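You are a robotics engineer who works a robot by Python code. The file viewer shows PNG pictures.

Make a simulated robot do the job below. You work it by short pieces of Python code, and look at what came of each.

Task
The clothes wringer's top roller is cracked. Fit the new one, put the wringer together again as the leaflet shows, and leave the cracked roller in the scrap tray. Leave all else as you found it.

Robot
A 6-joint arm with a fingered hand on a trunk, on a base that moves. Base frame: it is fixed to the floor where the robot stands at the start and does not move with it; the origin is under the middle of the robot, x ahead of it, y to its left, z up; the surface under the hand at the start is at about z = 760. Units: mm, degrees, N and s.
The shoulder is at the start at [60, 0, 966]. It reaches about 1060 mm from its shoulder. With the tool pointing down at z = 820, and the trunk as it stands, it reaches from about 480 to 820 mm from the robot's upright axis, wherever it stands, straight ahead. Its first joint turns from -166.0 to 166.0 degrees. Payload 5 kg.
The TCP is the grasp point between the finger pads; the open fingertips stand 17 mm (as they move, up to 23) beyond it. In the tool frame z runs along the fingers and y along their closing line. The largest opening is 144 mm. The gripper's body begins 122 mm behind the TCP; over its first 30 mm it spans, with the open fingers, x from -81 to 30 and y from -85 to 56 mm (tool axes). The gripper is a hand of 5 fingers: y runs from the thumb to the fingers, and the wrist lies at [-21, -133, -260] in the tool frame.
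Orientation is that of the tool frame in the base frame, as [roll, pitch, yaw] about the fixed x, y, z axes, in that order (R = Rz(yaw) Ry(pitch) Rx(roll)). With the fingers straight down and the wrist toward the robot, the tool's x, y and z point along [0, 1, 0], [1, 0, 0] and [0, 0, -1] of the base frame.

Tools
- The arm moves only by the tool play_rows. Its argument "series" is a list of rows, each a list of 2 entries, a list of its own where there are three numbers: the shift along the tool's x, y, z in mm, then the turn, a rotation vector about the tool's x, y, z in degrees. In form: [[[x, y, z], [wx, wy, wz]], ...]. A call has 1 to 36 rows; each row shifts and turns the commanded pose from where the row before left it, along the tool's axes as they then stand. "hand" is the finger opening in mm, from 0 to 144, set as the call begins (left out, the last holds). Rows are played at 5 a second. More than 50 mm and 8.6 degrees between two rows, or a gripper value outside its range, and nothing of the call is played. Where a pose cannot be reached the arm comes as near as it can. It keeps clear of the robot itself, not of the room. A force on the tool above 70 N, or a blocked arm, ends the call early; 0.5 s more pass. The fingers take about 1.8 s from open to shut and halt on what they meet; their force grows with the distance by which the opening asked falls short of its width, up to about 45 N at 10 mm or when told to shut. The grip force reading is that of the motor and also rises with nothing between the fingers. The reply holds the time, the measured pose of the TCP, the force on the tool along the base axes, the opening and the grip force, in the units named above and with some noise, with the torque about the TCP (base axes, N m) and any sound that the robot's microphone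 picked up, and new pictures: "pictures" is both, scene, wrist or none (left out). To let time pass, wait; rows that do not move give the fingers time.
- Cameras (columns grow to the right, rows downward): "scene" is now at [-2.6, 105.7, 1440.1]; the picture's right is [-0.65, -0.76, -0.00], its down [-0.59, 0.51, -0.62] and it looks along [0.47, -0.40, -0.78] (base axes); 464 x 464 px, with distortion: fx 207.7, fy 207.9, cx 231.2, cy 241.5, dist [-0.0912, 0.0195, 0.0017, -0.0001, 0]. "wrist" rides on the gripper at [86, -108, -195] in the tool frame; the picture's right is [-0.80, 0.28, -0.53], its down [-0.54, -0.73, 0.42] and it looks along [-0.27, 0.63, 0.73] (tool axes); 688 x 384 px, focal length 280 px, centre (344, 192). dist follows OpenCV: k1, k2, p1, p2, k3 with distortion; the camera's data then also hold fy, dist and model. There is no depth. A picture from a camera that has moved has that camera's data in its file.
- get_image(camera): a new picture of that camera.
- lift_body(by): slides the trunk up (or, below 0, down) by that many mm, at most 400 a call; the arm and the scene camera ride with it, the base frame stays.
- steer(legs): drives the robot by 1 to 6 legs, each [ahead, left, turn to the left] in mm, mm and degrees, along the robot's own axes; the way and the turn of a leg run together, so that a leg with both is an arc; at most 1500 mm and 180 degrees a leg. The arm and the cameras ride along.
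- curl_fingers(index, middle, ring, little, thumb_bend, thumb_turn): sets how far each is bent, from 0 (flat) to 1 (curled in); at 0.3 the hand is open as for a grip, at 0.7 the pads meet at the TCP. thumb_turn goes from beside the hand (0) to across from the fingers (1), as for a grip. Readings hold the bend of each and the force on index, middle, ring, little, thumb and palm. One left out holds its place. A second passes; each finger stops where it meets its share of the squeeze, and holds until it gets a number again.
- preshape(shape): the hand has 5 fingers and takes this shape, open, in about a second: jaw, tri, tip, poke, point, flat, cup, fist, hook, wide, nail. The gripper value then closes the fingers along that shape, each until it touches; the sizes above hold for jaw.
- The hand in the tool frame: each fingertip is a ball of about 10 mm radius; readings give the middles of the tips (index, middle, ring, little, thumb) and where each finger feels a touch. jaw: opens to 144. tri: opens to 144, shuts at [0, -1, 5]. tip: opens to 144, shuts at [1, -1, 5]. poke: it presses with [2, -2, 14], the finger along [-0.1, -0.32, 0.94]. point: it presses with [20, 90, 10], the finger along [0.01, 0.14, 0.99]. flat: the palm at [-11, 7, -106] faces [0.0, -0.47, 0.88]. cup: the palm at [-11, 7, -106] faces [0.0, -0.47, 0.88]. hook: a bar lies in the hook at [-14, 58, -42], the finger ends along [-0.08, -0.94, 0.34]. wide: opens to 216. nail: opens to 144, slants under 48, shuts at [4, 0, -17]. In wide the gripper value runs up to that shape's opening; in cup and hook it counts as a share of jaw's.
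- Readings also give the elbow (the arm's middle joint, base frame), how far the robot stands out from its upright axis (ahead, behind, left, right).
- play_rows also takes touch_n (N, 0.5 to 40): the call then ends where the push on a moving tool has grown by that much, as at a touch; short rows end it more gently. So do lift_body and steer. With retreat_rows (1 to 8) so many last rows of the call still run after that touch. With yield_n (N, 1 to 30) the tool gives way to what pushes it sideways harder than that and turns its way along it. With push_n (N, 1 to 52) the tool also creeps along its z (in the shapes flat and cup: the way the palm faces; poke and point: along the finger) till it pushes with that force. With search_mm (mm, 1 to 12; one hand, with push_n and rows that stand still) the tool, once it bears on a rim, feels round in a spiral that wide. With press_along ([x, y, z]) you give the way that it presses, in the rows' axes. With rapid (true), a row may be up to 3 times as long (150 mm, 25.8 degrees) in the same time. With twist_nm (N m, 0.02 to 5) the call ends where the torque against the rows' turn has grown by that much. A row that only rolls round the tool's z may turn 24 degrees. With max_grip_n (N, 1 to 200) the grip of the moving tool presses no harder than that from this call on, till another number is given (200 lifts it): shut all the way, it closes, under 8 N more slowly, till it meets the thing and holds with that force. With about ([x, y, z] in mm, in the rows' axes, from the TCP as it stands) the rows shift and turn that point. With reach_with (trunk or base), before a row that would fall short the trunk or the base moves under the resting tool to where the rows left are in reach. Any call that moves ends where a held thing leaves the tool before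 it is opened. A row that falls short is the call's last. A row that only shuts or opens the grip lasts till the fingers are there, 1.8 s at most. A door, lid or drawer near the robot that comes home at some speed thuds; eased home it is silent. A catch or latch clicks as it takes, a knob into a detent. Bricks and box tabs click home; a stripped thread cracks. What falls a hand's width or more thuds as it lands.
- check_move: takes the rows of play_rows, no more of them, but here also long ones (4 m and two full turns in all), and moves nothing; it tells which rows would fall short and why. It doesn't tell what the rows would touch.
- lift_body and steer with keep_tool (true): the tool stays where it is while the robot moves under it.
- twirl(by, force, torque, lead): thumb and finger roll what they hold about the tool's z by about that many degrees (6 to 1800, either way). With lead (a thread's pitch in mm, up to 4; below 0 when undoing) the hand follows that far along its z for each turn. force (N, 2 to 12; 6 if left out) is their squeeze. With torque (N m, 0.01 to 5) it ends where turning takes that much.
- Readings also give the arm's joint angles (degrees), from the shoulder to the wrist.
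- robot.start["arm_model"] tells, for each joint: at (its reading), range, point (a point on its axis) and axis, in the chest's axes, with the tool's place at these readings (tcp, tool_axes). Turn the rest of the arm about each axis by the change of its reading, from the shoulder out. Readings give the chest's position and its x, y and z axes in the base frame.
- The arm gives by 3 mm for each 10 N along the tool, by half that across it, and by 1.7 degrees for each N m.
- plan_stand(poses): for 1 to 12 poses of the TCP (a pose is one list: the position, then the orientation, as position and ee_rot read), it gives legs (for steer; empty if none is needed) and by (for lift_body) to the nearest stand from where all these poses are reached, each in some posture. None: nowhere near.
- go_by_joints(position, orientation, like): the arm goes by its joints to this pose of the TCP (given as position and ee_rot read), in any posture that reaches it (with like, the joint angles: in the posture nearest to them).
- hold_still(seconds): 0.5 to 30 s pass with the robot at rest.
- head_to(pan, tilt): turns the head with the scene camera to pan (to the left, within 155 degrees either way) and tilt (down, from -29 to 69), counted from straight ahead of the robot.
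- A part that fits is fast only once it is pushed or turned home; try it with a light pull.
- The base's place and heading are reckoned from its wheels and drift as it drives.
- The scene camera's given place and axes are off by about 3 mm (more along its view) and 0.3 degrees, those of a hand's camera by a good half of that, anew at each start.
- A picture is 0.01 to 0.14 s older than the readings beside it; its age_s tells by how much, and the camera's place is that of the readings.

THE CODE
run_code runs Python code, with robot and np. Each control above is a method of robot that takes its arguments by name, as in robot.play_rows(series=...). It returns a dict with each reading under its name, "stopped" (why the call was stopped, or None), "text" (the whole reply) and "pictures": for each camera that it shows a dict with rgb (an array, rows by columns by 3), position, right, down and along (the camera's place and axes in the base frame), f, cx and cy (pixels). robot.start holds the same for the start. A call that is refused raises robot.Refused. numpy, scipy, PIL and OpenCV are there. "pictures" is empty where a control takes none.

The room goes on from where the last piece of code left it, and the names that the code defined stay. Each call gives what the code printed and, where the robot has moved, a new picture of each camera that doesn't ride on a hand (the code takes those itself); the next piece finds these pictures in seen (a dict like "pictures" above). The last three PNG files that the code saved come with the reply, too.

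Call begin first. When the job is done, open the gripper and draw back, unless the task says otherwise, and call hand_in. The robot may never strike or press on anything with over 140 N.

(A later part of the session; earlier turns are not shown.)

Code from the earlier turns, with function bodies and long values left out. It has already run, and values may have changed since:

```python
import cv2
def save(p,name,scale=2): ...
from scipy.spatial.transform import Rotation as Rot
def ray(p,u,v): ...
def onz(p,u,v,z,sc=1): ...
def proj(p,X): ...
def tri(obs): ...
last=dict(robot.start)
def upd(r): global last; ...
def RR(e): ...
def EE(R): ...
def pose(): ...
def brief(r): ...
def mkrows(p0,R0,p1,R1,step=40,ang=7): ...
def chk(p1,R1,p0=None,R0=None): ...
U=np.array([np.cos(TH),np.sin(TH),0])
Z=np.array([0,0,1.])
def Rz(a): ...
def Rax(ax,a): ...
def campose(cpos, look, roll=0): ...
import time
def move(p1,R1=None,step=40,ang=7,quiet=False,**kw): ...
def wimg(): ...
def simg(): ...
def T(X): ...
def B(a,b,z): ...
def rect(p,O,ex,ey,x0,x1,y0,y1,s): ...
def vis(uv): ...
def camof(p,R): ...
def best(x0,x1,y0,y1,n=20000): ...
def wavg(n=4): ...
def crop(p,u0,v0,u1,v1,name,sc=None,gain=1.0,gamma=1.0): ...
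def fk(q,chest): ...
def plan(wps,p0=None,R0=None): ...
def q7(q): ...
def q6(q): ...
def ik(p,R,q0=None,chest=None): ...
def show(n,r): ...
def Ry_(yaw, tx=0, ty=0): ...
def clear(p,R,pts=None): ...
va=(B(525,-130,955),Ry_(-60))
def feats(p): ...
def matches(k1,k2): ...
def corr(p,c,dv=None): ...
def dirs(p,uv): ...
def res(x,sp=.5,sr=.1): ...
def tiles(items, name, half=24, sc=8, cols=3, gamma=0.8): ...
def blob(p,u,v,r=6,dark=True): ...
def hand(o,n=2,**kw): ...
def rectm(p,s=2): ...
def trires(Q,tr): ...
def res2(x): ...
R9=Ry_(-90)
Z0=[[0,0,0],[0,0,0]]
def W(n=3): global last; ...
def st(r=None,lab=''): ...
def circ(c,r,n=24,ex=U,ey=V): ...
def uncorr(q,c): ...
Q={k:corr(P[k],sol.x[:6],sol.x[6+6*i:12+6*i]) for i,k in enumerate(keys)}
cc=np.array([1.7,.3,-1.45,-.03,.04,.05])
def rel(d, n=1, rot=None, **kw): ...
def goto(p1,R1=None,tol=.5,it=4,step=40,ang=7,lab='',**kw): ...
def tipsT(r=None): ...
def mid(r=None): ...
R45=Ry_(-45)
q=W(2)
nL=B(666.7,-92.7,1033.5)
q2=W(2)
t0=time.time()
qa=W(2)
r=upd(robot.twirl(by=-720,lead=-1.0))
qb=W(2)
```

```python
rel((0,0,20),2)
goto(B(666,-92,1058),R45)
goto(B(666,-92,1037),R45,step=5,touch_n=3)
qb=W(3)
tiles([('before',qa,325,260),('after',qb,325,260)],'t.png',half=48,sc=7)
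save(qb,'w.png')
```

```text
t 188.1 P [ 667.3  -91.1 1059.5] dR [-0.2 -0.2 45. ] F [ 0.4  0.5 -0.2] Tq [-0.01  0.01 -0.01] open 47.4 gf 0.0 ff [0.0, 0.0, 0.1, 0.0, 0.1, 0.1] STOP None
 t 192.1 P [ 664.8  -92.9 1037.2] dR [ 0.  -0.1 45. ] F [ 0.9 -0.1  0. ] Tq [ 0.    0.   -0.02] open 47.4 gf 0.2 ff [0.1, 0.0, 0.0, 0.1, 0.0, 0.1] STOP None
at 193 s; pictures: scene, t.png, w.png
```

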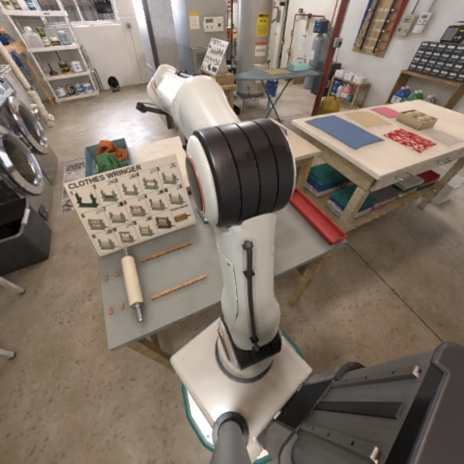

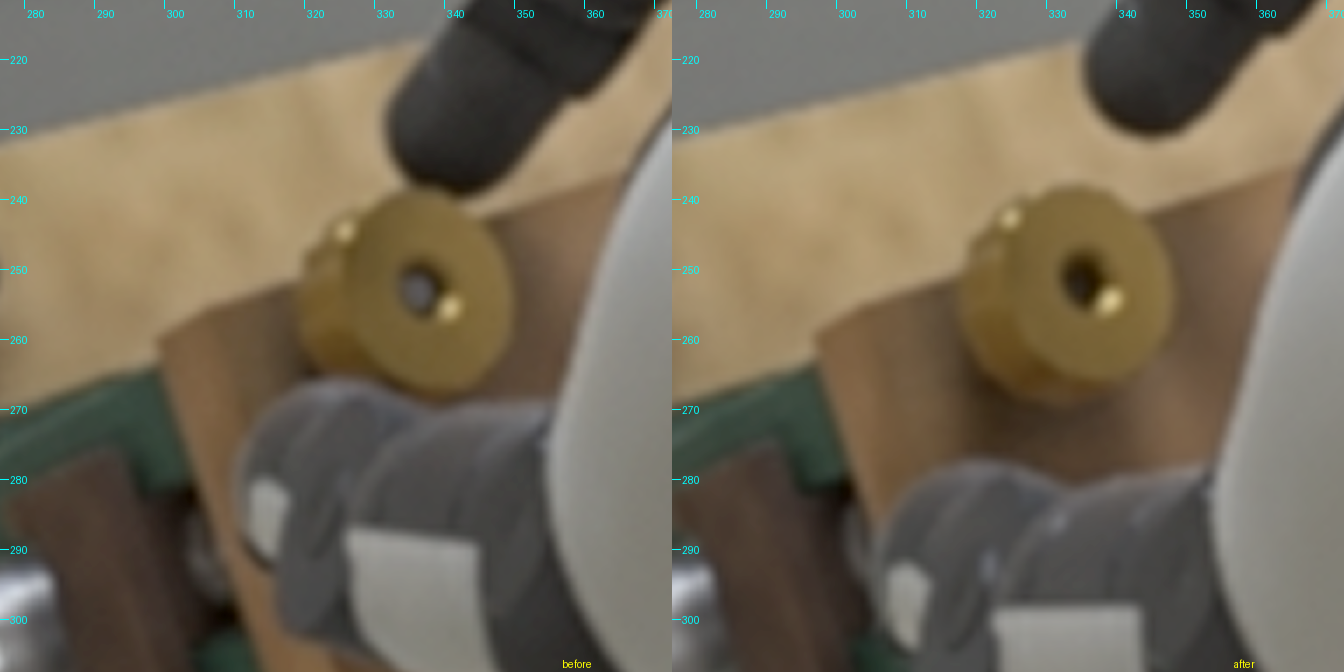

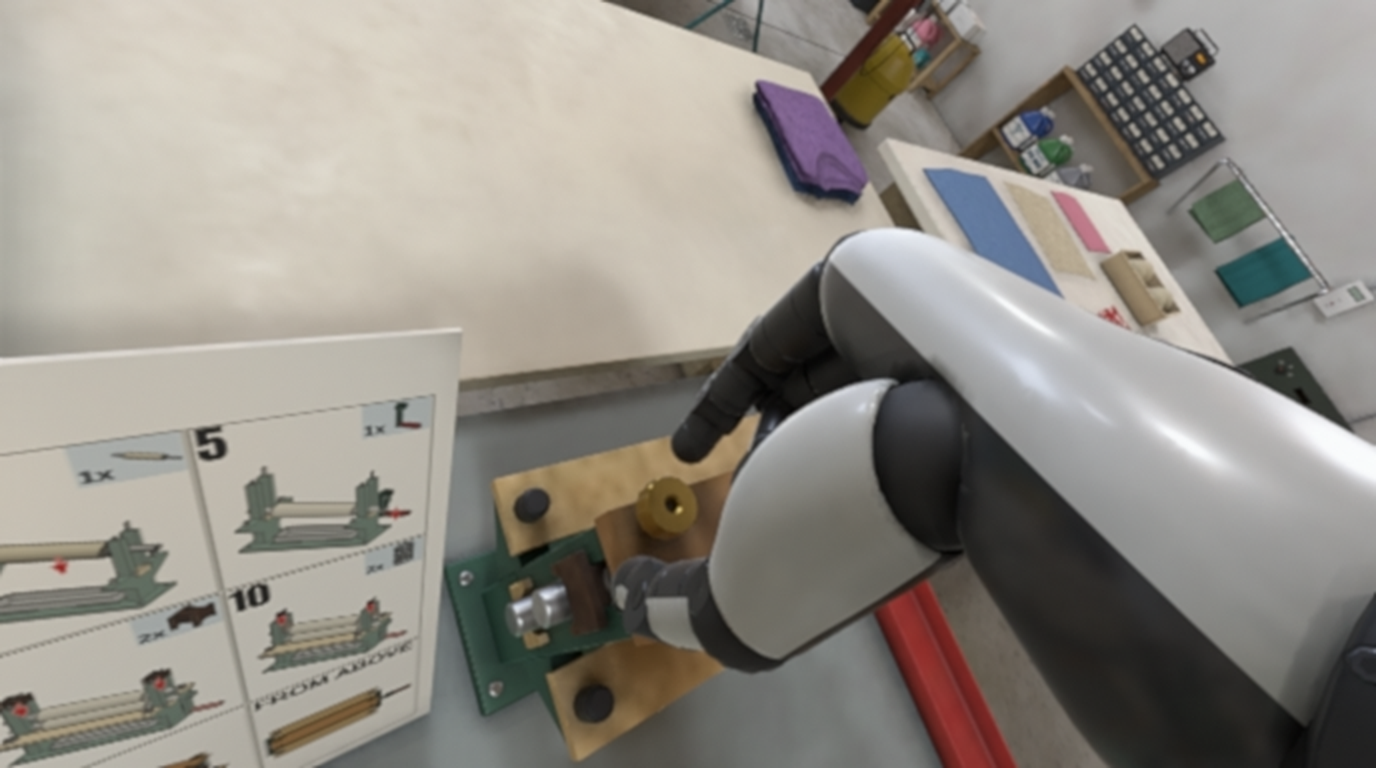

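```python
rel((0,0,15),2)
def pj(): return T(last['position']).round(1),last['joint angles']
print(pj())
for d in [(.4,0,0)]*7+[(-.4,0,0)]*7+[(0,.4,0)]*6+[(0,-.4,0)]*6:
    t=last['time'];rel(d);print(d,pj(),round(last['time']-t,1))
```

```text
(array([ 664.9,  -92.5, 1051. ]), [18.3, 7.6, 0.0, 87.7, -46.9, 68.6, 32.2])
(0.4, 0, 0) (array([ 664.8,  -92. , 1051.4]), [18.2, 7.6, 0.0, 87.7, -47.0, 68.7, 32.2]) 0.3
(0.4, 0, 0) (array([ 666.4,  -92.6, 1052.5]), [18.2, 7.7, 0.0, 87.5, -47.0, 68.8, 32.2]) 0.5
(0.4, 0, 0) (array([ 666.4,  -92.5, 1052.5]), [18.2, 7.7, 0.0, 87.5, -47.0, 68.8, 32.2]) 0.3
(0.4, 0, 0) (array([ 667.8,  -92.3, 1052.2]), [18.3, 7.8, 0.0, 87.3, -46.9, 68.8, 32.0]) 0.4
(0.4, 0, 0) (array([ 667.8,  -92.3, 1052.1]), [18.3, 7.8, 0.0, 87.4, -46.9, 68.8, 32.1]) 0.3
(0.4, 0, 0) (array([ 668.7,  -92.6, 1052.8]), [18.3, 8.0, 0.0, 87.1, -47.0, 68.8, 32.0]) 0.4
(0.4, 0, 0) (array([ 668.7,  -92.5, 1052.7]), [18.3, 8.0, 0.0, 87.1, -47.0, 68.8, 32.0]) 0.3
(-0.4, 0, 0) (array([ 668.6,  -92.5, 1052.7]), [18.3, 8.0, 0.0, 87.1, -47.0, 68.8, 32.0]) 0.3
(-0.4, 0, 0) (array([ 668.6,  -92.5, 1052.7]), [18.3, 8.0, 0.0, 87.2, -47.0, 68.8, 32.0]) 0.3
(-0.4, 0, 0) (array([ 667.4,  -92.7, 1052.4]), [18.3, 7.9, 0.0, 87.4, -46.9, 68.6, 32.1]) 0.7
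(-0.4, 0, 0) (array([ 668.4,  -92.2, 1052. ]), [18.3, 7.9, 0.0, 87.3, -47.0, 68.7, 32.2]) 0.3
(-0.4, 0, 0) (array([ 665.7,  -91.5, 1052.1]), [18.3, 7.7, 0.0, 87.6, -47.0, 68.6, 32.2]) 0.4
(-0.4, 0, 0) (array([ 665.7,  -91.5, 1052.2]), [18.3, 7.7, 0.0, 87.6, -47.0, 68.7, 32.2]) 0.3
(-0.4, 0, 0) (array([ 665.4,  -91.9, 1052.3]), [18.3, 7.7, 0.0, 87.6, -47.0, 68.7, 32.1]) 0.5
(0, 0.4, 0) (array([ 665.4,  -91.9, 1052.3]), [18.3, 7.6, 0.0, 87.6, -46.9, 68.6, 32.1]) 0.2
(0, 0.4, 0) (array([ 665.3,  -91.4, 1052.4]), [18.3, 7.6, 0.0, 87.6, -47.0, 68.7, 32.2]) 0.4
(0, 0.4, 0) (array([ 666. ,  -90.6, 1052.1]), [18.1, 7.5, 0.0, 87.8, -47.1, 68.7, 32.4]) 0.6
(0, 0.4, 0) (array([ 666. ,  -90.6, 1052. ]), [18.1, 7.6, 0.0, 87.8, -47.1, 68.7, 32.3]) 0.3
(0, 0.4, 0) (array([ 666.1,  -90.1, 1052.1]), [18.1, 7.6, 0.0, 87.7, -47.1, 68.8, 32.4]) 0.4
(0, 0.4, 0) (array([ 666.4,  -90.1, 1052.7]), [18.0, 7.6, 0.0, 87.7, -47.1, 68.8, 32.4]) 0.6
(0, -0.4, 0) (array([ 666.1,  -90.4, 1052.8]), [18.0, 7.5, 0.0, 87.7, -47.1, 68.8, 32.4]) 0.4
(0, -0.4, 0) (array([ 666. ,  -90.4, 1052.9]), [18.0, 7.5, 0.0, 87.8, -47.1, 68.8, 32.4]) 0.2
(0, -0.4, 0) (array([ 665.8,  -90.6, 1052.6]), [18.1, 7.6, 0.0, 87.6, -47.1, 68.8, 32.2]) 0.6
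(0, -0.4, 0) (array([ 665.2,  -91.2, 1051.8]), [18.2, 7.5, 0.0, 87.8, -47.0, 68.6, 32.3]) 0.4
(0, -0.4, 0) (array([ 665.1,  -91.3, 1051.9]), [18.2, 7.5, 0.0, 87.8, -47.0, 68.6, 32.3]) 0.3
(0, -0.4, 0) (array([ 666.2,  -92.6, 1051.7]), [18.3, 7.6, 0.0, 87.7, -47.0, 68.7, 32.2]) 0.4
at 204 s; pictures: scene
```

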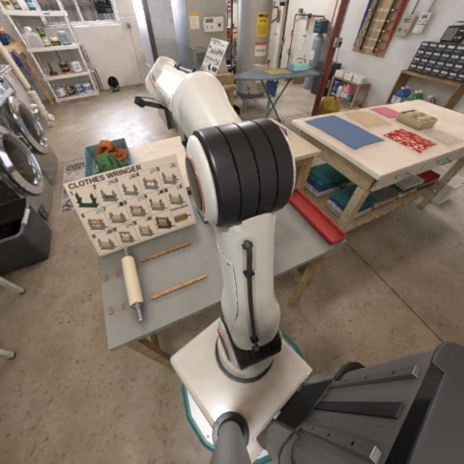

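```python
def gray(p): return cv2.cvtColor(p['rgb'],cv2.COLOR_RGB2GRAY).astype(np.float32)
def track(p0,p1,u,v,h=12,sr=8,u1=None,v1=None):
    g0,g1=gray(p0),gray(p1);u=int(round(u));v=int(round(v))
    u1=u if u1 is None else int(round(u1));v1=v if v1 is None else int(round(v1))
    c=cv2.matchTemplate(g1[v1-h-sr:v1+h+sr+1,u1-h-sr:u1+h+sr+1],g0[v-h:v+h+1,u-h:u+h+1],cv2.TM_CCOEFF_NORMED)
    j,i=np.unravel_index(c.argmax(),c.shape)
    if min(i,j)<1 or max(i,j)>2*sr-1: return None
    di=(c[j,i-1]-c[j,i+1])/2/(c[j,i-1]-2*c[j,i]+c[j,i+1]);dj=(c[j-1,i]-c[j+1,i])/2/(c[j-1,i]-2*c[j,i]+c[j+1,i])
    return np.array([u1-u+i-sr+di,v1-v+j-sr+dj])
q0=W(2);p00,R00=pose();u,v=np.round(proj(q0,nL)[0]);X0=onz(q0,u,v,1034.5);cmd=np.zeros(3)
for d in [(.4,0,0)]*6+[(-.4,0,0)]*6+[(0,.4,0)]*5+[(0,-.4,0)]*5+[(5,0,0),(-5,0,0),(0,5,0),(0,-5,0)]:
    rel(d);cmd+=d;q=W(1);s=track(q0,q,u,v,12,10)
    print(cmd[:2],'read',T(pose()[0]-p00),'seen',T(X0-onz(q0,u+s[0],v+s[1],1034.5))[:2],'fk',T(fk(last['joint angles'],np.array(last['chest position']))[0]-p00), last['chest position'])
```

```text
[0.4 0. ] read [-0.01  0.05  0.  ] seen [-0.02  0.03] fk [-0.96 -0.2   1.84] [0.2, -0.5, 966.0]
[0.8 0. ] read [0.75 0.67 0.3 ] seen [1.04 0.06] fk [ 0.34 -0.21  2.28] [0.2, -0.5, 966.0]
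[1.2 0. ] read [0.75 0.67 0.2 ] seen [0.98 0.03] fk [-0.11 -0.18  1.36] [0.2, -0.5, 966.0]
[1.6 0. ] read [0.75 0.67 0.3 ] seen [1.01 0.03] fk [-0.11 -0.18  1.36] [0.2, -0.5, 966.0]
[2. 0.] read [ 1.59 -0.14  1.6 ] seen [1.87 0.13] fk [1.3  0.83 1.78] [0.2, -0.5, 966.0]
[2.4 0. ] read [ 1.59 -0.14  1.5 ] seen [1.87 0.08] fk [1.15 0.84 2.85] [0.2, -0.5, 966.0]
[2. 0.] read [1.41 0.53 0.2 ] seen [ 1.54 -0.5 ] fk [ 0.51 -0.2   1.93] [0.2, -0.5, 966.0]
[1.6 0. ] read [1.51 0.56 0.2 ] seen [ 1.57 -0.48] fk [ 0.51 -0.2   1.93] [0.2, -0.5, 966.0]
[1.2 0. ] read [0.29 0.85 0.8 ] seen [ 0.22 -0.24] fk [-0.34 -0.21  2.41] [0.2, -0.5, 966.0]
[0.8 0. ] read [0.29 0.85 0.8 ] seen [ 0.25 -0.22] fk [-0.34 -0.21  2.41] [0.2, -0.5, 966.0]
[0.4 0. ] read [0.29 0.85 0.8 ] seen [ 0.25 -0.21] fk [-0.34 -0.21  2.41] [0.2, -0.5, 966.0]
[0. 0.] read [0.29 0.85 0.8 ] seen [ 0.23 -0.21] fk [-0.34 -0.21  2.41] [0.2, -0.5, 966.0]
[0.  0.4] read [-0.85  0.86  1.4 ] seen [-1.01 -0.51] fk [-2.01 -0.1   1.81] [0.1, -0.5, 966.0]
[0.  0.8] read [-0.5   0.33  1.3 ] seen [-0.4  -0.08] fk [-1.48  1.03  1.49] [0.2, -0.5, 966.0]
[0.  1.2] read [0.62 1.56 0.8 ] seen [-0.35  1.3 ] fk [-1.49  1.01  0.76] [0.2, -0.5, 966.0]
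[0.  1.6] read [0.68 2.1  1.  ] seen [-0.15  1.71] fk [-0.78  1.66  1.83] [0.2, -0.5, 966.0]
[0. 2.] read [-0.83  2.31  2.1 ] seen [-0.1   2.25] fk [-0.95  2.8   1.66] [0.2, -0.5, 966.0]
[0.  1.6] read [-1.23  1.9   2.3 ] seen [-0.49  1.51] fk [-1.74  1.77  1.81] [0.2, -0.5, 966.0]
[0.  1.2] read [-0.98  1.34  0.3 ] seen [0.09 0.45] fk [-1.03  1.01  2.4 ] [0.2, -0.5, 966.0]
[0.  0.8] read [-1.01  1.44  0.3 ] seen [0.08 0.47] fk [-1.03  1.01  2.4 ] [0.2, -0.5, 966.0]
[0.  0.4] read [-1.41  1.02  0.4 ] seen [-0.44  0.26] fk [-1.63  1.04  2.55] [0.2, -0.5, 966.0]
[0. 0.] read [-0.88 -0.6   0.6 ] seen [-0.03 -0.1 ] fk [-0.95  0.24  1.71] [0.2, -0.5, 966.0]
[5. 0.] read [ 4.28  0.27 -0.3 ] seen [ 4.27 -0.44] fk [ 3.37 -0.34  2.96] [0.2, -0.5, 966.0]
[0. 0.] read [-1.43  1.84  0.5 ] seen [-0.19 -0.09] fk [-0.68  0.92  2.58] [0.2, -0.5, 966.0]
[0. 5.] read [-0.44  5.11  1.5 ] seen [0.  4.6] fk [-0.87  4.98  2.48] [0.2, -0.5, 966.0]
[0. 0.] read [-0.57 -0.2   1.2 ] seen [ 0.09 -0.75] fk [-0.93 -0.16  3.28] [0.2, -0.5, 966.0]
at 224 s; pictures: scene
```

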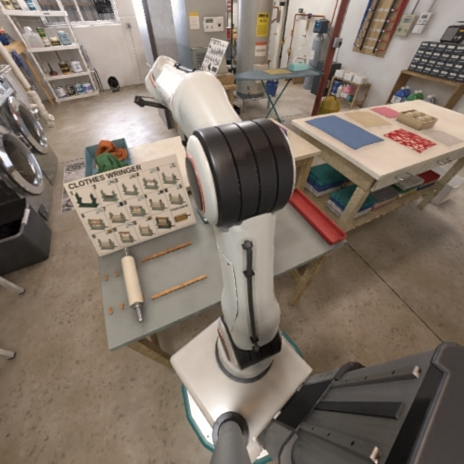

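```python
EST=dict(p=pose()[0],R=pose()[1],n=2.)
def rd(): return np.array(last['position'],float),RR(last['ee_rot'])
def pose(): return EST['p'].copy(),EST['R'].copy()
def meanF(r=None):
    r=r or last
    return np.array(r.get('mean force',r['wrist_force']),float)
def reset_est():
    p,R=rd();F=R.T@meanF()
    if np.linalg.norm(F)>2: p=p-R@(F*np.array([.15,.15,.3]))
    EST.update(p=p,R=R,n=1.)
def PR(rows,**kw):
    r=upd(robot.play_rows(series=rows,**kw))
    if r['stopped'] or 'out of reach' in r['text'] or any(k in kw for k in('push_n','yield_n','search_mm')): reset_est();return r
    p,R=pose();dist=0
    for d,w in rows:
        p=p+R@np.array(d);R=R@Rot.from_rotvec(np.radians(w)).as_matrix();dist+=np.linalg.norm(d)+3*np.linalg.norm(w)
    pm,Rm=rd();F=Rm.T@meanF(r)
    if np.linalg.norm(F)>2: pm=pm-Rm@(F*np.array([.15,.15,.3]))
    if np.linalg.norm(pm-p)>4 and np.linalg.norm(F)<6:
        print('   (est off by',T(pm-p).round(1),')');reset_est();return r
    if dist>0.3 and np.linalg.norm(F)<6:
        n=1/(1/EST['n']+(dist/250)**2+.01)+1;EST['n']=n
        p=p+(pm-p)/n;R=R@Rot.from_rotvec(Rot.from_matrix(R.T@Rm).as_rotvec()/n).as_matrix()
    EST.update(p=p,R=R);return r
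def move(p1,R1=None,step=40,ang=7,quiet=True,**kw):
    p0,R0=pose()
    if R1 is None: R1=R0
    rows=mkrows(p0,R0,np.array(p1,float),R1,step,ang)
    for i in range(0,len(rows),36):
        r=PR(rows[i:i+36],**kw)
        if r['stopped'] or 'out of reach' in r['text']: st(r,'!!');break
    return r
def goto(p1,R1=None,step=40,ang=7,lab='',**kw):
    p1=np.array(p1,float)
    if R1 is None: R1=pose()[1]
    r=move(p1,R1,step,ang,**kw)
    for i in range(2):
        if r['stopped'] or 'out of reach' in r['text']: return r
        p,R=pose()
        if np.linalg.norm(p-p1)<.35 and np.degrees(Rot.from_matrix(R.T@R1).magnitude())<.12: break
        r=move(p1,R1)
    st(r,lab);return r
def rel(d,n=1,rot=None,still=0,**kw):
    p,R=pose();R1=R if rot is None else Rot.from_rotvec(np.radians(B(*rot))).as_matrix()@R
    d=B(*d);a=np.linalg.norm(rot) if rot is not None else 0
    rows=mkrows(p,R,p+d,R1,max(np.linalg.norm(d),1e-3)/n*1.0001,max(a,1e-3)/n*1.0001)
    return PR(rows+[Z0]*still,**kw)
def hand(o,n=2,**kw): return PR([Z0]*n,hand=o,**kw)
def W(n=2,useest=True):
    ps=[]
    for i in range(n):
        r=PR([Z0],pictures='wrist');ps.append(r['pictures']['wrist'])
    q=dict(ps[-1]);q['rgb']=np.mean([x['rgb'] for x in ps],0).round().astype(np.uint8)
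    pm,Rm=rd();p,R=pose()
    if useest and np.linalg.norm(meanF())<3:
        D=R@Rm.T;q['position']=p+D@(q['position']-pm)
        for k in('right','down','along'): q[k]=D@q[k]
    else: p,R=pm,Rm
    q=corr(q,cc);q['tp'],q['tR']=p,R;q['tips']=np.array(last['fingertips']);return q
def st(r=None,lab=''):
    r=r or last
    F=meanF(r);Tq=np.array(r['wrist_torque'])
    e=np.degrees(Rot.from_matrix(RR(r['ee_rot'])@R9.T).as_rotvec())
    print(lab,'t',r['time'],'P',T(r['position']).round(1),'E',T(EST['p']).round(1),'dR',T(e).round(1),'F',T(F).round(1),'Tq',T(Tq).round(2),'op',r['opening'],'gf',r['grip_force'],'ff',r['finger forces'],'STOP '+r['stopped'] if r['stopped'] else '')
    for l in r['text'].split('\n'):
        k=l.split(':')[0]
        if k not in ('mean force','time','position','ee_rot','wrist_force','wrist_torque','opening','grip_force','shape','bend','finger forces','fingertips','joint angles','elbow','trunk travel left (down, up)','robot x, y, heading','stands out','chest position','chest axes','head pan, tilt',"joints allow a turn about the tool's z of"): print('   >',l)
def twirl(**kw):
    r=upd(robot.twirl(**kw));reset_est();st(r);return r
print('mean force' in last)
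hand(36,1)
goto(B(666,-92,1050),R45);goto(B(666,-92,1035.5),R45,step=5,touch_n=3)
hand(0,1,max_grip_n=5);hand(0,3);st();print(mid())
twirl(by=-720,lead=-1.0)
qc=W(2)
tiles([('before',qb,325,260),('after',qc,325,260)],'t.png',half=48,sc=7)
```

```text
True
 t 225.8 P [ 666.9  -91.4 1050.1] E [ 666.2  -91.8 1050. ] dR [-0.1 -0.1 45. ] F [-0.1  0.9 -0.6] Tq [ 0.01 -0.02 -0.01] op 34.2 gf 0.1 ff [0.0, 0.0, 0.1, 0.0, 0.1, 0.1] 
 t 226.9 P [ 666.5  -92.3 1035.6] E [ 666.1  -92.1 1035.5] dR [-0.  -0.2 45. ] F [-0.4  0.6 -0.3] Tq [-0.   -0.03 -0.02] op 34.2 gf 0.0 ff [0.0, 0.0, 0.0, 0.0, 0.0, 0.0] 
 t 229.0 P [ 667.4  -92.8 1035.3] E [ 666.1  -92.1 1035.5] dR [-0.1 -0.1 45. ] F [ 2.3 -1.5  0.8] Tq [-0.01 -0.04  0.01] op 18.3 gf 4.6 ff [7.3, 0.1, 0.0, 0.0, 4.3, 0.0] 
   > touch: [[-0.2, 12.9, 7.4], -, -, -, [-1.8, -12.9, 3.4]]
[ 666.85  -92.23 1029.65]
 t 294.1 P [ 667.2  -91.8 1042.1] E [ 667.2  -91.8 1042.1] dR [ -1.   -0.  164.3] F [-0.1 -0.  -0.2] Tq [ 0.02 -0.   -0.02] op 28.0 gf 0.0 ff [0.0, 0.0, 0.0, 0.0, 0.1, 0.0] 
   > fingers rolled: -660.0
   > strokes: 5
at 295 s; pictures: scene, t.png
```

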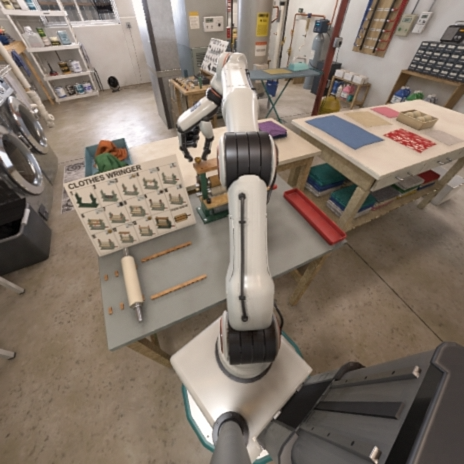

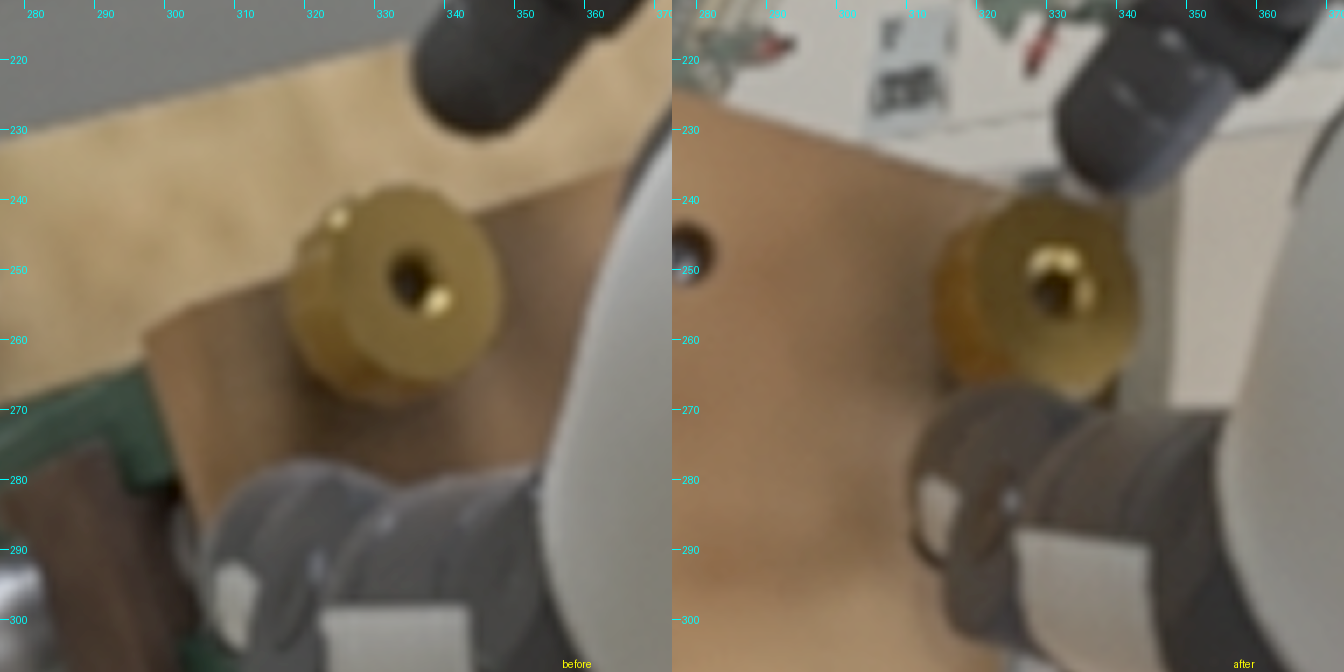

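```python
hand(40,1);rel((0,0,25),2)
goto(B(666,-92,1075),Ry_(-60))
move(B(525,-130,1075));goto(*va)
q=W(3);Q['a2']=q
def ov(q,pts): return proj(q,np.array(pts))
hL=B(626.1,-93.4,1016.9);nL=B(666.4,-93.2,1033.5)
tiles([(k,Q[k],235,85,proj(Q[k],np.r_[[nL,hL,nL+Z*5,hL+Z*5],circ(nL,12)])) for k in('a','a2')],'t.png',half=70,sc=5)
```

```text
t 302.5 P [ 664.3  -93.9 1073.9] E [ 665.5  -92.6 1074.7] dR [ 0.   0.  30.1] F [-0.1  0.3 -0.3] Tq [-0.01  0.02  0.  ] op 42.5 gf 0.0 ff [0.1, 0.0, 0.1, 0.1, 0.0, 0.0] 
 t 306.6 P [ 525.9 -129.6  955.9] E [ 525.2 -129.9  955.2] dR [ 0.2  0.1 30.2] F [ 0.  -0.1 -0.4] Tq [0.02 0.01 0.  ] op 42.5 gf 0.0 ff [0.0, 0.0, 0.0, 0.1, 0.0, 0.0]
at 308 s; pictures: scene, t.png
```

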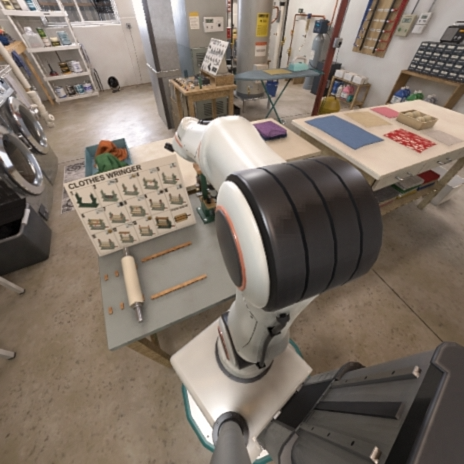

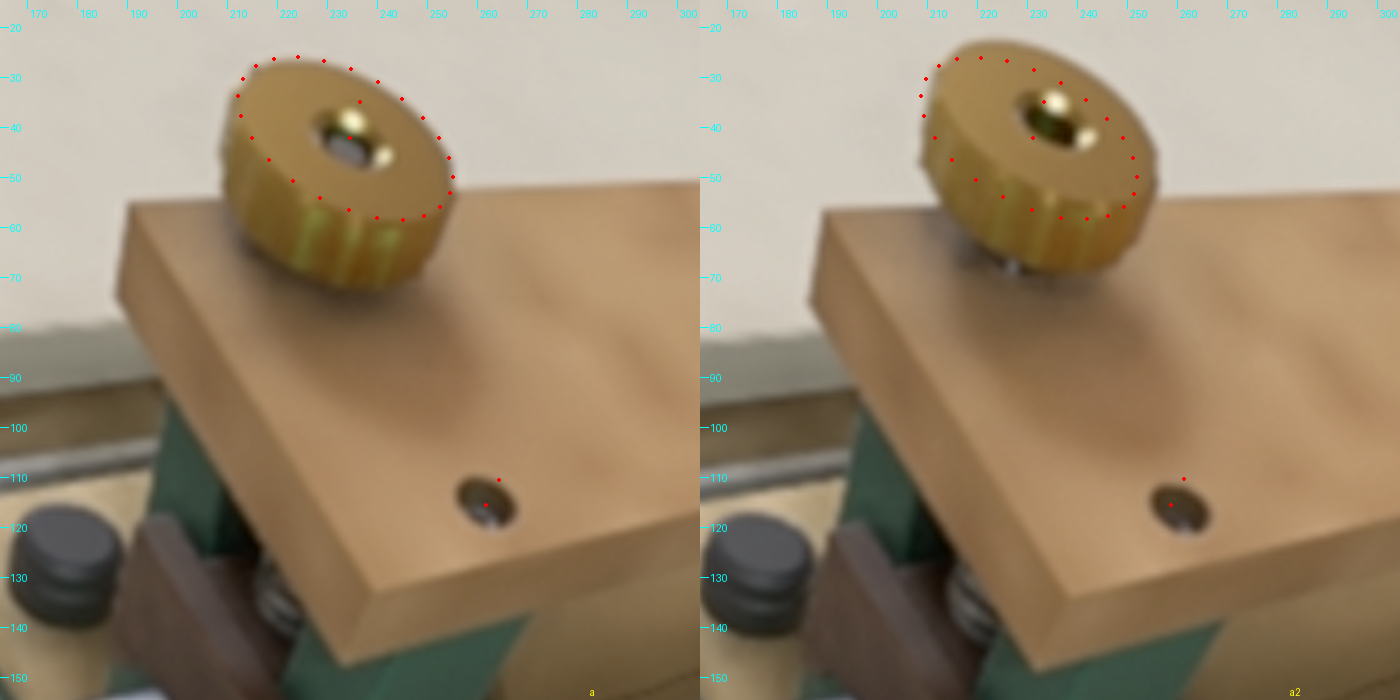

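```python
def turn_rows(yaw0,yaw1,dz):
    n=int(np.ceil(abs(yaw1-yaw0)/16))
    return [[[0,0,-dz/n],[0,0,-(yaw1-yaw0)/n]]]*n
def undo_stroke(c,y0,y1,grip=6,pitch=1.0,pull=2.5):
    # c: table coords of the TCP at the start of the stroke; returns True if the nut came free
    move(B(*c),Ry_(y0))
    hand(0,1,max_grip_n=grip);r=hand(0,2);F0=meanF();op=r['opening'];tc=r.get('touch');m=mid()
    dz=pitch*(y1-y0)/360
    r=PR(turn_rows(y0,y1,dz)+[Z0]*3);F1=meanF();t1=r['wrist_torque'][2];op1=r['opening']
    if r['stopped']: st();return None
    r=rel((0,0,pull),2,still=4);F2=meanF()
    print('z',round(c[2],1),'op',op,op1,'mid',m.round(1),'F0',T(F0).round(1),'F1',T(F1).round(1),'pull',T(F2).round(1),'tz',t1,r['finger forces'],r['stopped'])
    if F2[2]>-1.3: return True
    rel((0,0,-pull),1)
    hand(36,1)
    PR(turn_rows(y1,y0,0))
    return False
move(B(525,-130,1075),Ry_(-60));goto(B(666.3,-92.3,1065),Ry_(-85));hand(36,1)
cL=np.array([666.3,-92.3,1037.3])
goto(B(*cL),Ry_(-85),step=6,touch_n=3)
nst=0
for i in range(3):
    f=undo_stroke(cL,-85,65)
    if f is not False: break
    cL[2]+=150/360;nst+=1
q=W(2)
tiles([('now',q,335,250)],'t.png',half=48,sc=7)
```

```text
t 311.2 P [ 664.9  -91.8 1065.4] E [ 665.9  -92.2 1065.1] dR [ 0.1 -0.3  5.1] F [ 0.2 -0.5 -1. ] Tq [ 0.07 -0.03  0.  ] op 42.5 gf 0.1 ff [0.0, 0.0, 0.0, 0.0, 0.1, 0.0] 
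 t 314.3 P [ 667.   -92.9 1037.8] E [ 666.4  -92.4 1037.4] dR [ 0.2 -0.3  5.1] F [0.4 0.  0.3] Tq [ 0.01 -0.03 -0.01] op 34.6 gf 0.0 ff [0.1, 0.0, 0.1, 0.0, 0.0, 0.0] 
z 1037.3 op 19.6 23.0 mid [ 667.6  -92.4 1033.3] F0 [ 1.3 -2.2 -0. ] F1 [-3.9  1.3  1.3] pull [-1.2  1.4 -2.3] tz -0.08 [6.1, 0.0, 0.0, 0.1, 5.5, 0.0] None
z 1037.7 op 18.8 19.8 mid [ 665.7  -91.1 1031.6] F0 [ 0.4 -2.3 -0.1] F1 [-1.7  0.9  0.8] pull [-0.1  0.7 -0.8] tz -0.01 [6.0, 0.0, 0.0, 0.0, 5.9, 0.0] None
at 333 s; pictures: scene, t.png
```

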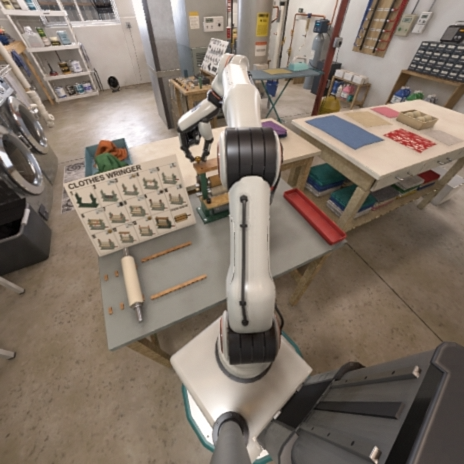

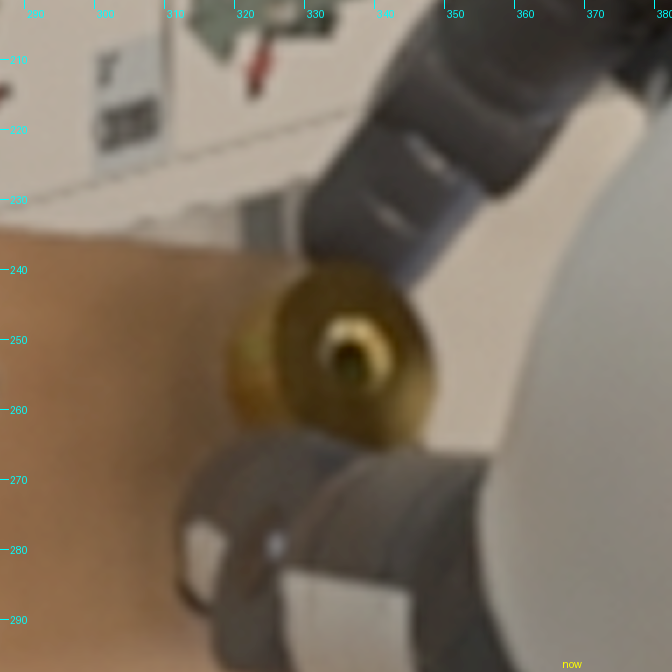

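```python
its=[('0',q,335,250)]
for i in range(2):
    rel((0,0,1.5),1,still=4);st();print(last['fingertips'][0],last['fingertips'][4])
    its.append((str(i+1),W(1),335,250))
    if meanF()[2]<-2: break
tiles(its,'t.png',half=40,sc=6)
```

```text
t 334.5 P [ 665.4  -92.9 1039.4] E [ 665.6  -92.3 1040.1] dR [  0.6   0.3 154.7] F [-0.3  0.9 -0.7] Tq [ 0.01  0.02 -0.02] op 19.8 gf 5.8 ff [6.5, 0.0, 0.0, 0.0, 5.6, 0.1] 
   > touch: [[-0.9, 12.7, 6.5], -, -, -, [-1.0, -14.6, 3.9]]
[1.2, 20.4, 6.0] [0.7, -22.9, 4.1]
 t 336.2 P [ 665.6  -91.7 1042.1] E [ 665.6  -92.2 1041.7] dR [  0.6   0.3 154.7] F [ 0.  -0.2 -0.6] Tq [ 0.01  0.01 -0.01] op 19.2 gf 3.4 ff [3.3, 0.0, 0.0, 0.0, 3.4, 0.0] 
   > touch: [[-1.8, 11.6, 6.4], -, -, -, [-0.8, -13.9, 4.5]]
[1.2, 20.4, 6.0] [0.5, -23.5, 3.6]
at 337 s; pictures: scene, t.png
```

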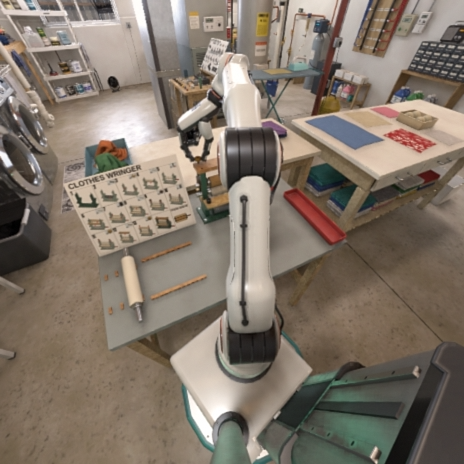

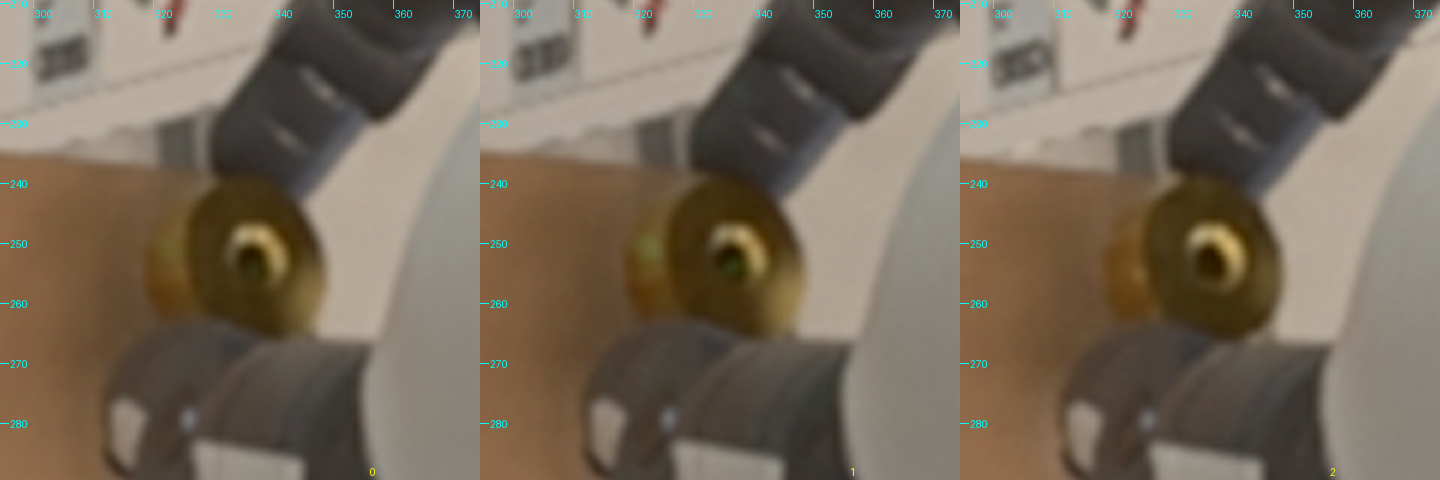

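```python
its=[]
for i in range(3):
    rel((0,0,3),2,still=3);st()
    its.append((str(i+1),W(1),335,250))
    if meanF()[2]<-2: break
tiles(its,'t.png',half=40,sc=6)
```

```text
t 337.6 P [ 665.   -92.9 1044.6] E [ 665.5  -92.3 1044.7] dR [  0.6   0.3 154.7] F [-0.1  0.9 -0.3] Tq [-0.01 -0.   -0.01] op 19.2 gf 3.3 ff [3.6, 0.0, 0.0, 0.0, 3.0, 0.1] 
   > touch: [[-0.5, 12.9, 6.2], -, -, -, [-1.5, -14.3, 3.8]]
 t 339.0 P [ 666.5  -93.2 1046.8] E [ 665.7  -92.5 1047.5] dR [  0.6   0.3 154.7] F [-0.   0.3 -0.4] Tq [0.03 0.01 0.  ] op 19.2 gf 2.6 ff [3.3, 0.0, 0.0, 0.1, 3.3, 0.1] 
   > touch: [[-1.5, 12.5, 5.7], -, -, -, [-1.4, -14.7, 3.6]]
 t 340.4 P [ 665.5  -93.5 1049.3] E [ 665.6  -92.6 1050.3] dR [  0.6   0.3 154.7] F [-0.1 -0.1 -0.3] Tq [-0.01 -0.02  0.03] op 19.2 gf 3.2 ff [3.3, 0.1, 0.0, 0.0, 3.3, 0.0] 
   > touch: [[-1.0, 12.4, 5.6], -, -, -, [-1.3, -14.1, 3.9]]
at 341 s; pictures: scene, t.png
```

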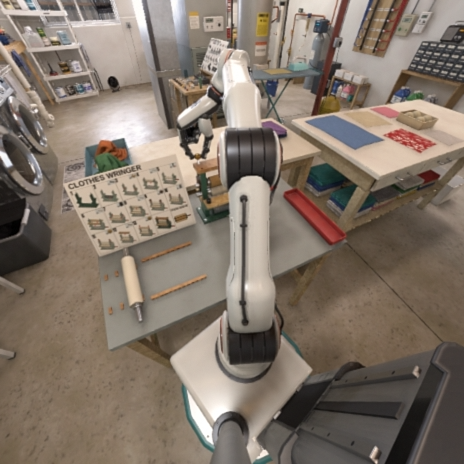

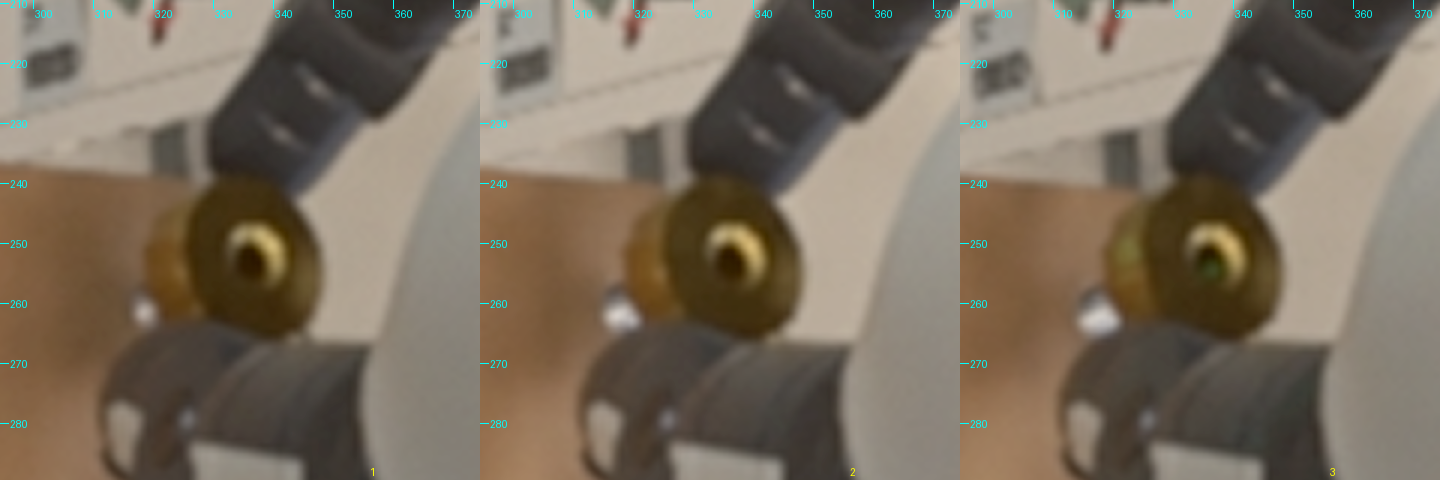

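```python
rel((0,0,30),3)
PARK=dict(nutL=(460,-90),nutR=(460,-390),capL=(460,-190),capR=(460,-290),sprL=(400,-240),sprR=(400,-340),blkL=(340,-300),blkR=(340,-400))
for k,v in PARK.items():
    print(k,end=' ');plan([(B(666,-92,1085),R9),(B(*v,1085 if k=='x' else 1000)+U*0,R9),(B(*v,780),R9)])
```

```text
nutL 11 every row is in reach
nutR 12 every row is in reach
capL 11 every row is in reach
capR 11 every row is in reach
sprL 12 every row is in reach
sprR 12 every row is in reach
blkL 12 every row is in reach
blkR 13 every row is in reach
at 342 s; pictures: scene
```

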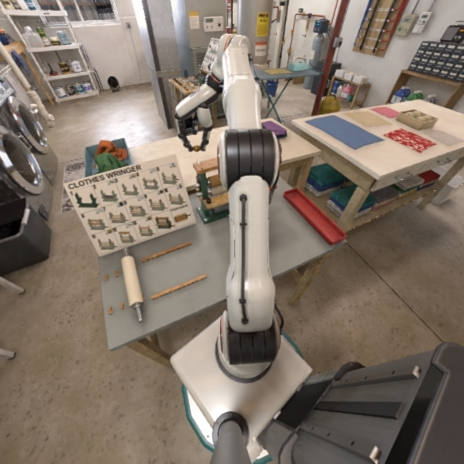

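```python
PARK=dict(nutL=(470,-80),nutR=(470,-360),capL=(470,-170),capR=(470,-265),sprL=(405,-130),sprR=(405,-310),blkL=(340,-220),blkR=(340,-340))
move(B(640,-92,1085),R9,ang=8)
move(B(470,-80,1085),R9);goto(B(470,-80,800),R9)
q=W(2)
r=rel((0,0,-26),26,touch_n=2);st(r)
q2=W(2)
tiles([('above',q,335,250),('down',q2,335,250)],'t.png',half=48,sc=7)
```

```text
t 351.7 P [470.7 -80.3 799.4] E [470.2 -80.1 799.8] dR [ 0.1 -0.3 -0.2] F [ 0.2  0.5 -1.3] Tq [-0.01 -0.01  0.03] op 19.9 gf 2.7 ff [3.0, 0.0, 0.0, 0.0, 3.2, 0.0] 
   > touch: [[-1.5, 12.2, 6.2], -, -, -, [-1.8, -13.9, 3.7]]
 t 357.6 P [470.9 -79.9 778.4] E [470.9 -79.9 778.4] dR [-0.  -0.3 -0.2] F [ 0.2  0.6 -0.9] Tq [0.02 0.01 0.02] op 20.3 gf 2.9 ff [3.1, 0.0, 0.1, 0.1, 3.3, 0.0] STOP stopped in row 24: the force on the tool changed by as much as was asked; the commanded pose now lies on the row's line, as far along as the tool got
   > touch: [[-1.9, 12.4, 6.1], -, -, -, [-0.6, -14.0, 4.6]]
   > stopped in row 24: the force on the tool changed by as much as was asked; the commanded pose now lies on the row's line, as far along as the tool got
at 358 s; pictures: scene, t.png
```

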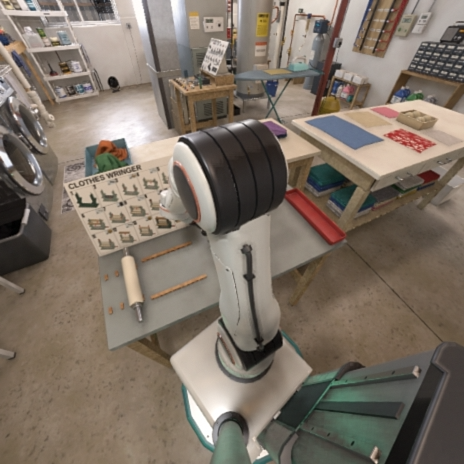

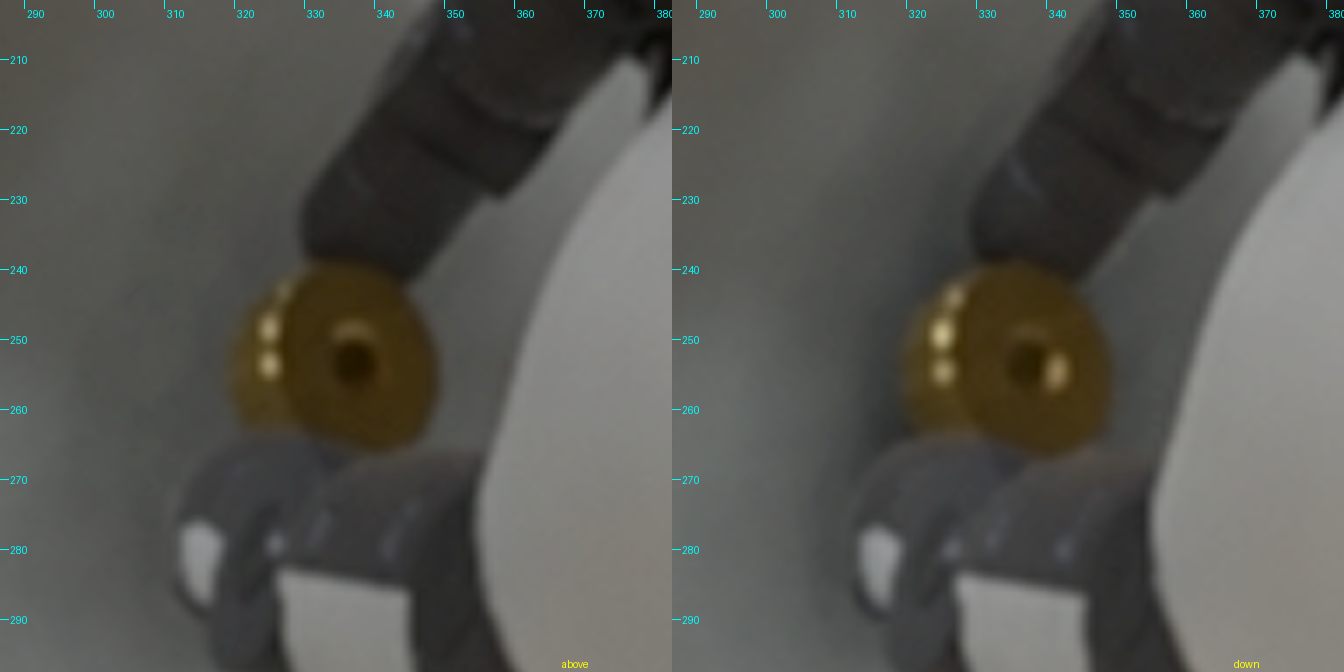

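```python
rel((0,0,-.5),1,still=2);st()
REC={'nutL':pose()}
hand(36,1);st();q=W(2)
rel((0,0,30),3);q2=W(2)
move(B(470,-150,1075),R9);goto(B(667.2,-352.3,1058),R45)
q3=W(2)
nR=B(667.3,-352.4,1034)
tiles([('rel',q,335,250),('up',q2,320,260),('nutR',q3,325,258,proj(q3,np.r_[[nR],circ(nR,12)]))],'t.png',half=40,sc=6)
```

```text
t 359.3 P [470.6 -80.  778.2] E [470.8 -80.  778.1] dR [-0.  -0.3 -0.2] F [-0.  -0.   0.9] Tq [-0.    0.01 -0.01] op 19.5 gf 2.6 ff [5.0, 0.0, 0.0, 0.0, 3.6, 0.0] 
   > touch: [[0.0, 15.8, 9.6], -, -, -, [-2.6, -14.1, 3.3]]
 t 360.8 P [470.7 -80.2 778. ] E [470.8 -80.  778.1] dR [-0.  -0.3 -0.2] F [-0.1  0.2  0.6] Tq [-0.02  0.04  0.03] op 39.0 gf 0.0 ff [0.7, 0.1, 0.0, 0.0, 0.0, 0.0] 
   > touch: [[4.0, 34.9, 18.1], -, -, -, -]
 t 369.2 P [ 667.9 -351.5 1058.8] E [ 667.4 -352.1 1058.2] dR [ 0.4 -0.1 45.2] F [-0.1  0.3 -0.6] Tq [-0.   -0.02  0.02] op 36.8 gf 0.0 ff [0.0, 0.1, 0.1, 0.1, 0.0, 0.0]
at 370 s; pictures: scene, t.png
```

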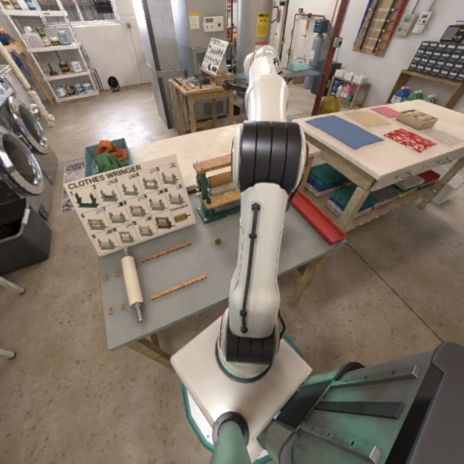

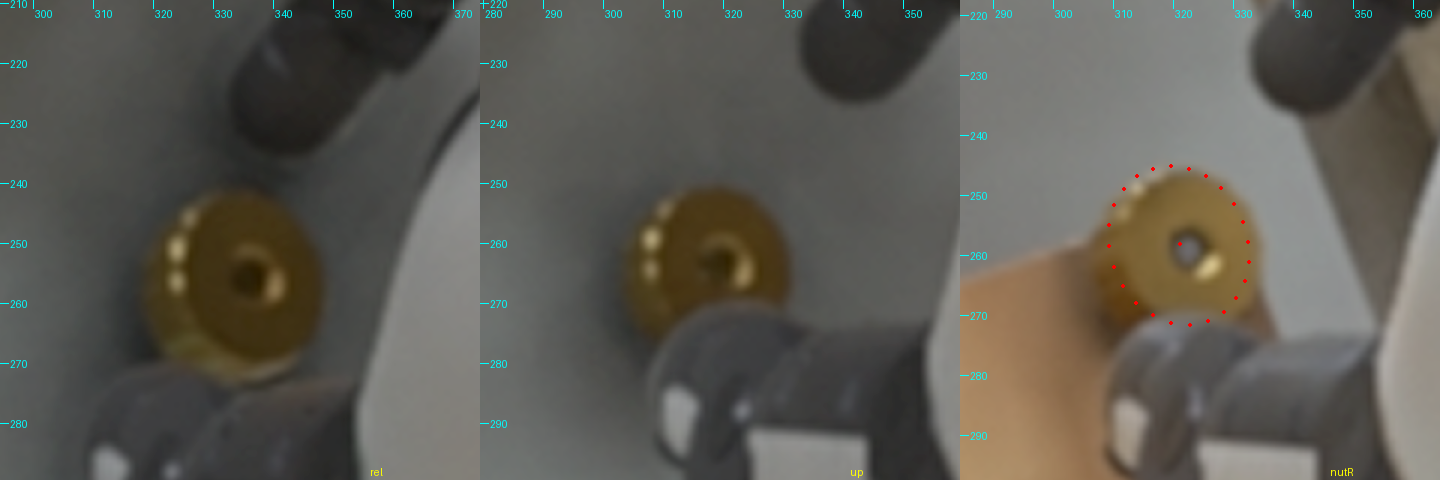

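```python
print(T(onz(q3,323,259,1033.7)),T(onz(q2,319.5,263.5,775)),T(onz(q,336.4,255.7,775)))
for y in (30,45,60): 
    print(y,end=' ');plan([(B(666,-353,1036),Ry_(-80)),(B(666,-353,1036),Ry_(0)),(B(666,-353,1040),Ry_(y))])
goto(B(666.5,-353.2,1058),R45)
goto(B(666.5,-353.2,1034.2),R45,step=6,touch_n=3)
q=W(2)
hand(0,1,max_grip_n=6);hand(0,3);st();print(mid())
q2=W(2)
tiles([('open',q,335,250,proj(q,q['tp'])),('shut',q2,335,250)],'t.png',half=40,sc=7)
```

```text
[ 666.07 -354.05 1033.7 ] [467.41 -79.27 775.  ] [468.82 -78.2  775.  ]
30 8 every row is in reach
45 8 would fall short: row 8 (row 8: the arm is stretched; short by 1.0 mm and 8.0 degrees; the last pose is in reach with the trunk moved by 50.0 mm; with reach_with the robot looks for a place from which the rows are in reach)
60 9 would fall short: row 9 (row 9: the arm is stretched; short by 3.0 mm and 22.0 degrees; the last pose is in reach with the trunk moved by 150.0 mm; with reach_with the robot looks for a place from which the rows are in reach)
 t 370.5 P [ 666.1 -352.7 1058. ] E [ 666.4 -353.1 1058. ] dR [-0.2  0.2 44.8] F [0.5 0.2 0. ] Tq [-0.   -0.02 -0.02] op 36.8 gf 0.1 ff [0.1, 0.1, 0.0, 0.1, 0.0, 0.0] 
!! t 372.3 P [ 665.9 -352.6 1034.3] E [ 665.9 -352.6 1034.3] dR [-0.   0.1 44.8] F [0.3 0.3 1.3] Tq [0.04 0.01 0.  ] op 36.8 gf 0.0 ff [0.0, 0.0, 0.0, 0.0, 1.2, 0.0] STOP stopped in row 4: the force on the tool changed by as much as was asked; the commanded pose now lies on the row's line, as far along as the tool got
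   > touch: [-, -, -, -, [5.6, -32.9, 17.4]]
   > stopped in row 4: the force on the tool changed by as much as was asked; the commanded pose now lies on the row's line, as far along as the tool got
 t 376.3 P [ 665.2 -351.1 1034.9] E [ 665.9 -352.6 1034.3] dR [ 0.1  0.1 44.7] F [-1.4  1.2  2.1] Tq [0.07 0.04 0.04] op 24.4 gf 6.1 ff [4.4, 0.0, 0.1, 0.0, 7.8, 0.0] 
   > touch: [[-0.1, 15.6, 5.5], -, -, -, [2.2, -16.3, 9.1]]
[ 666.14 -352.08 1030.4 ]
at 377 s; pictures: scene, t.png
```

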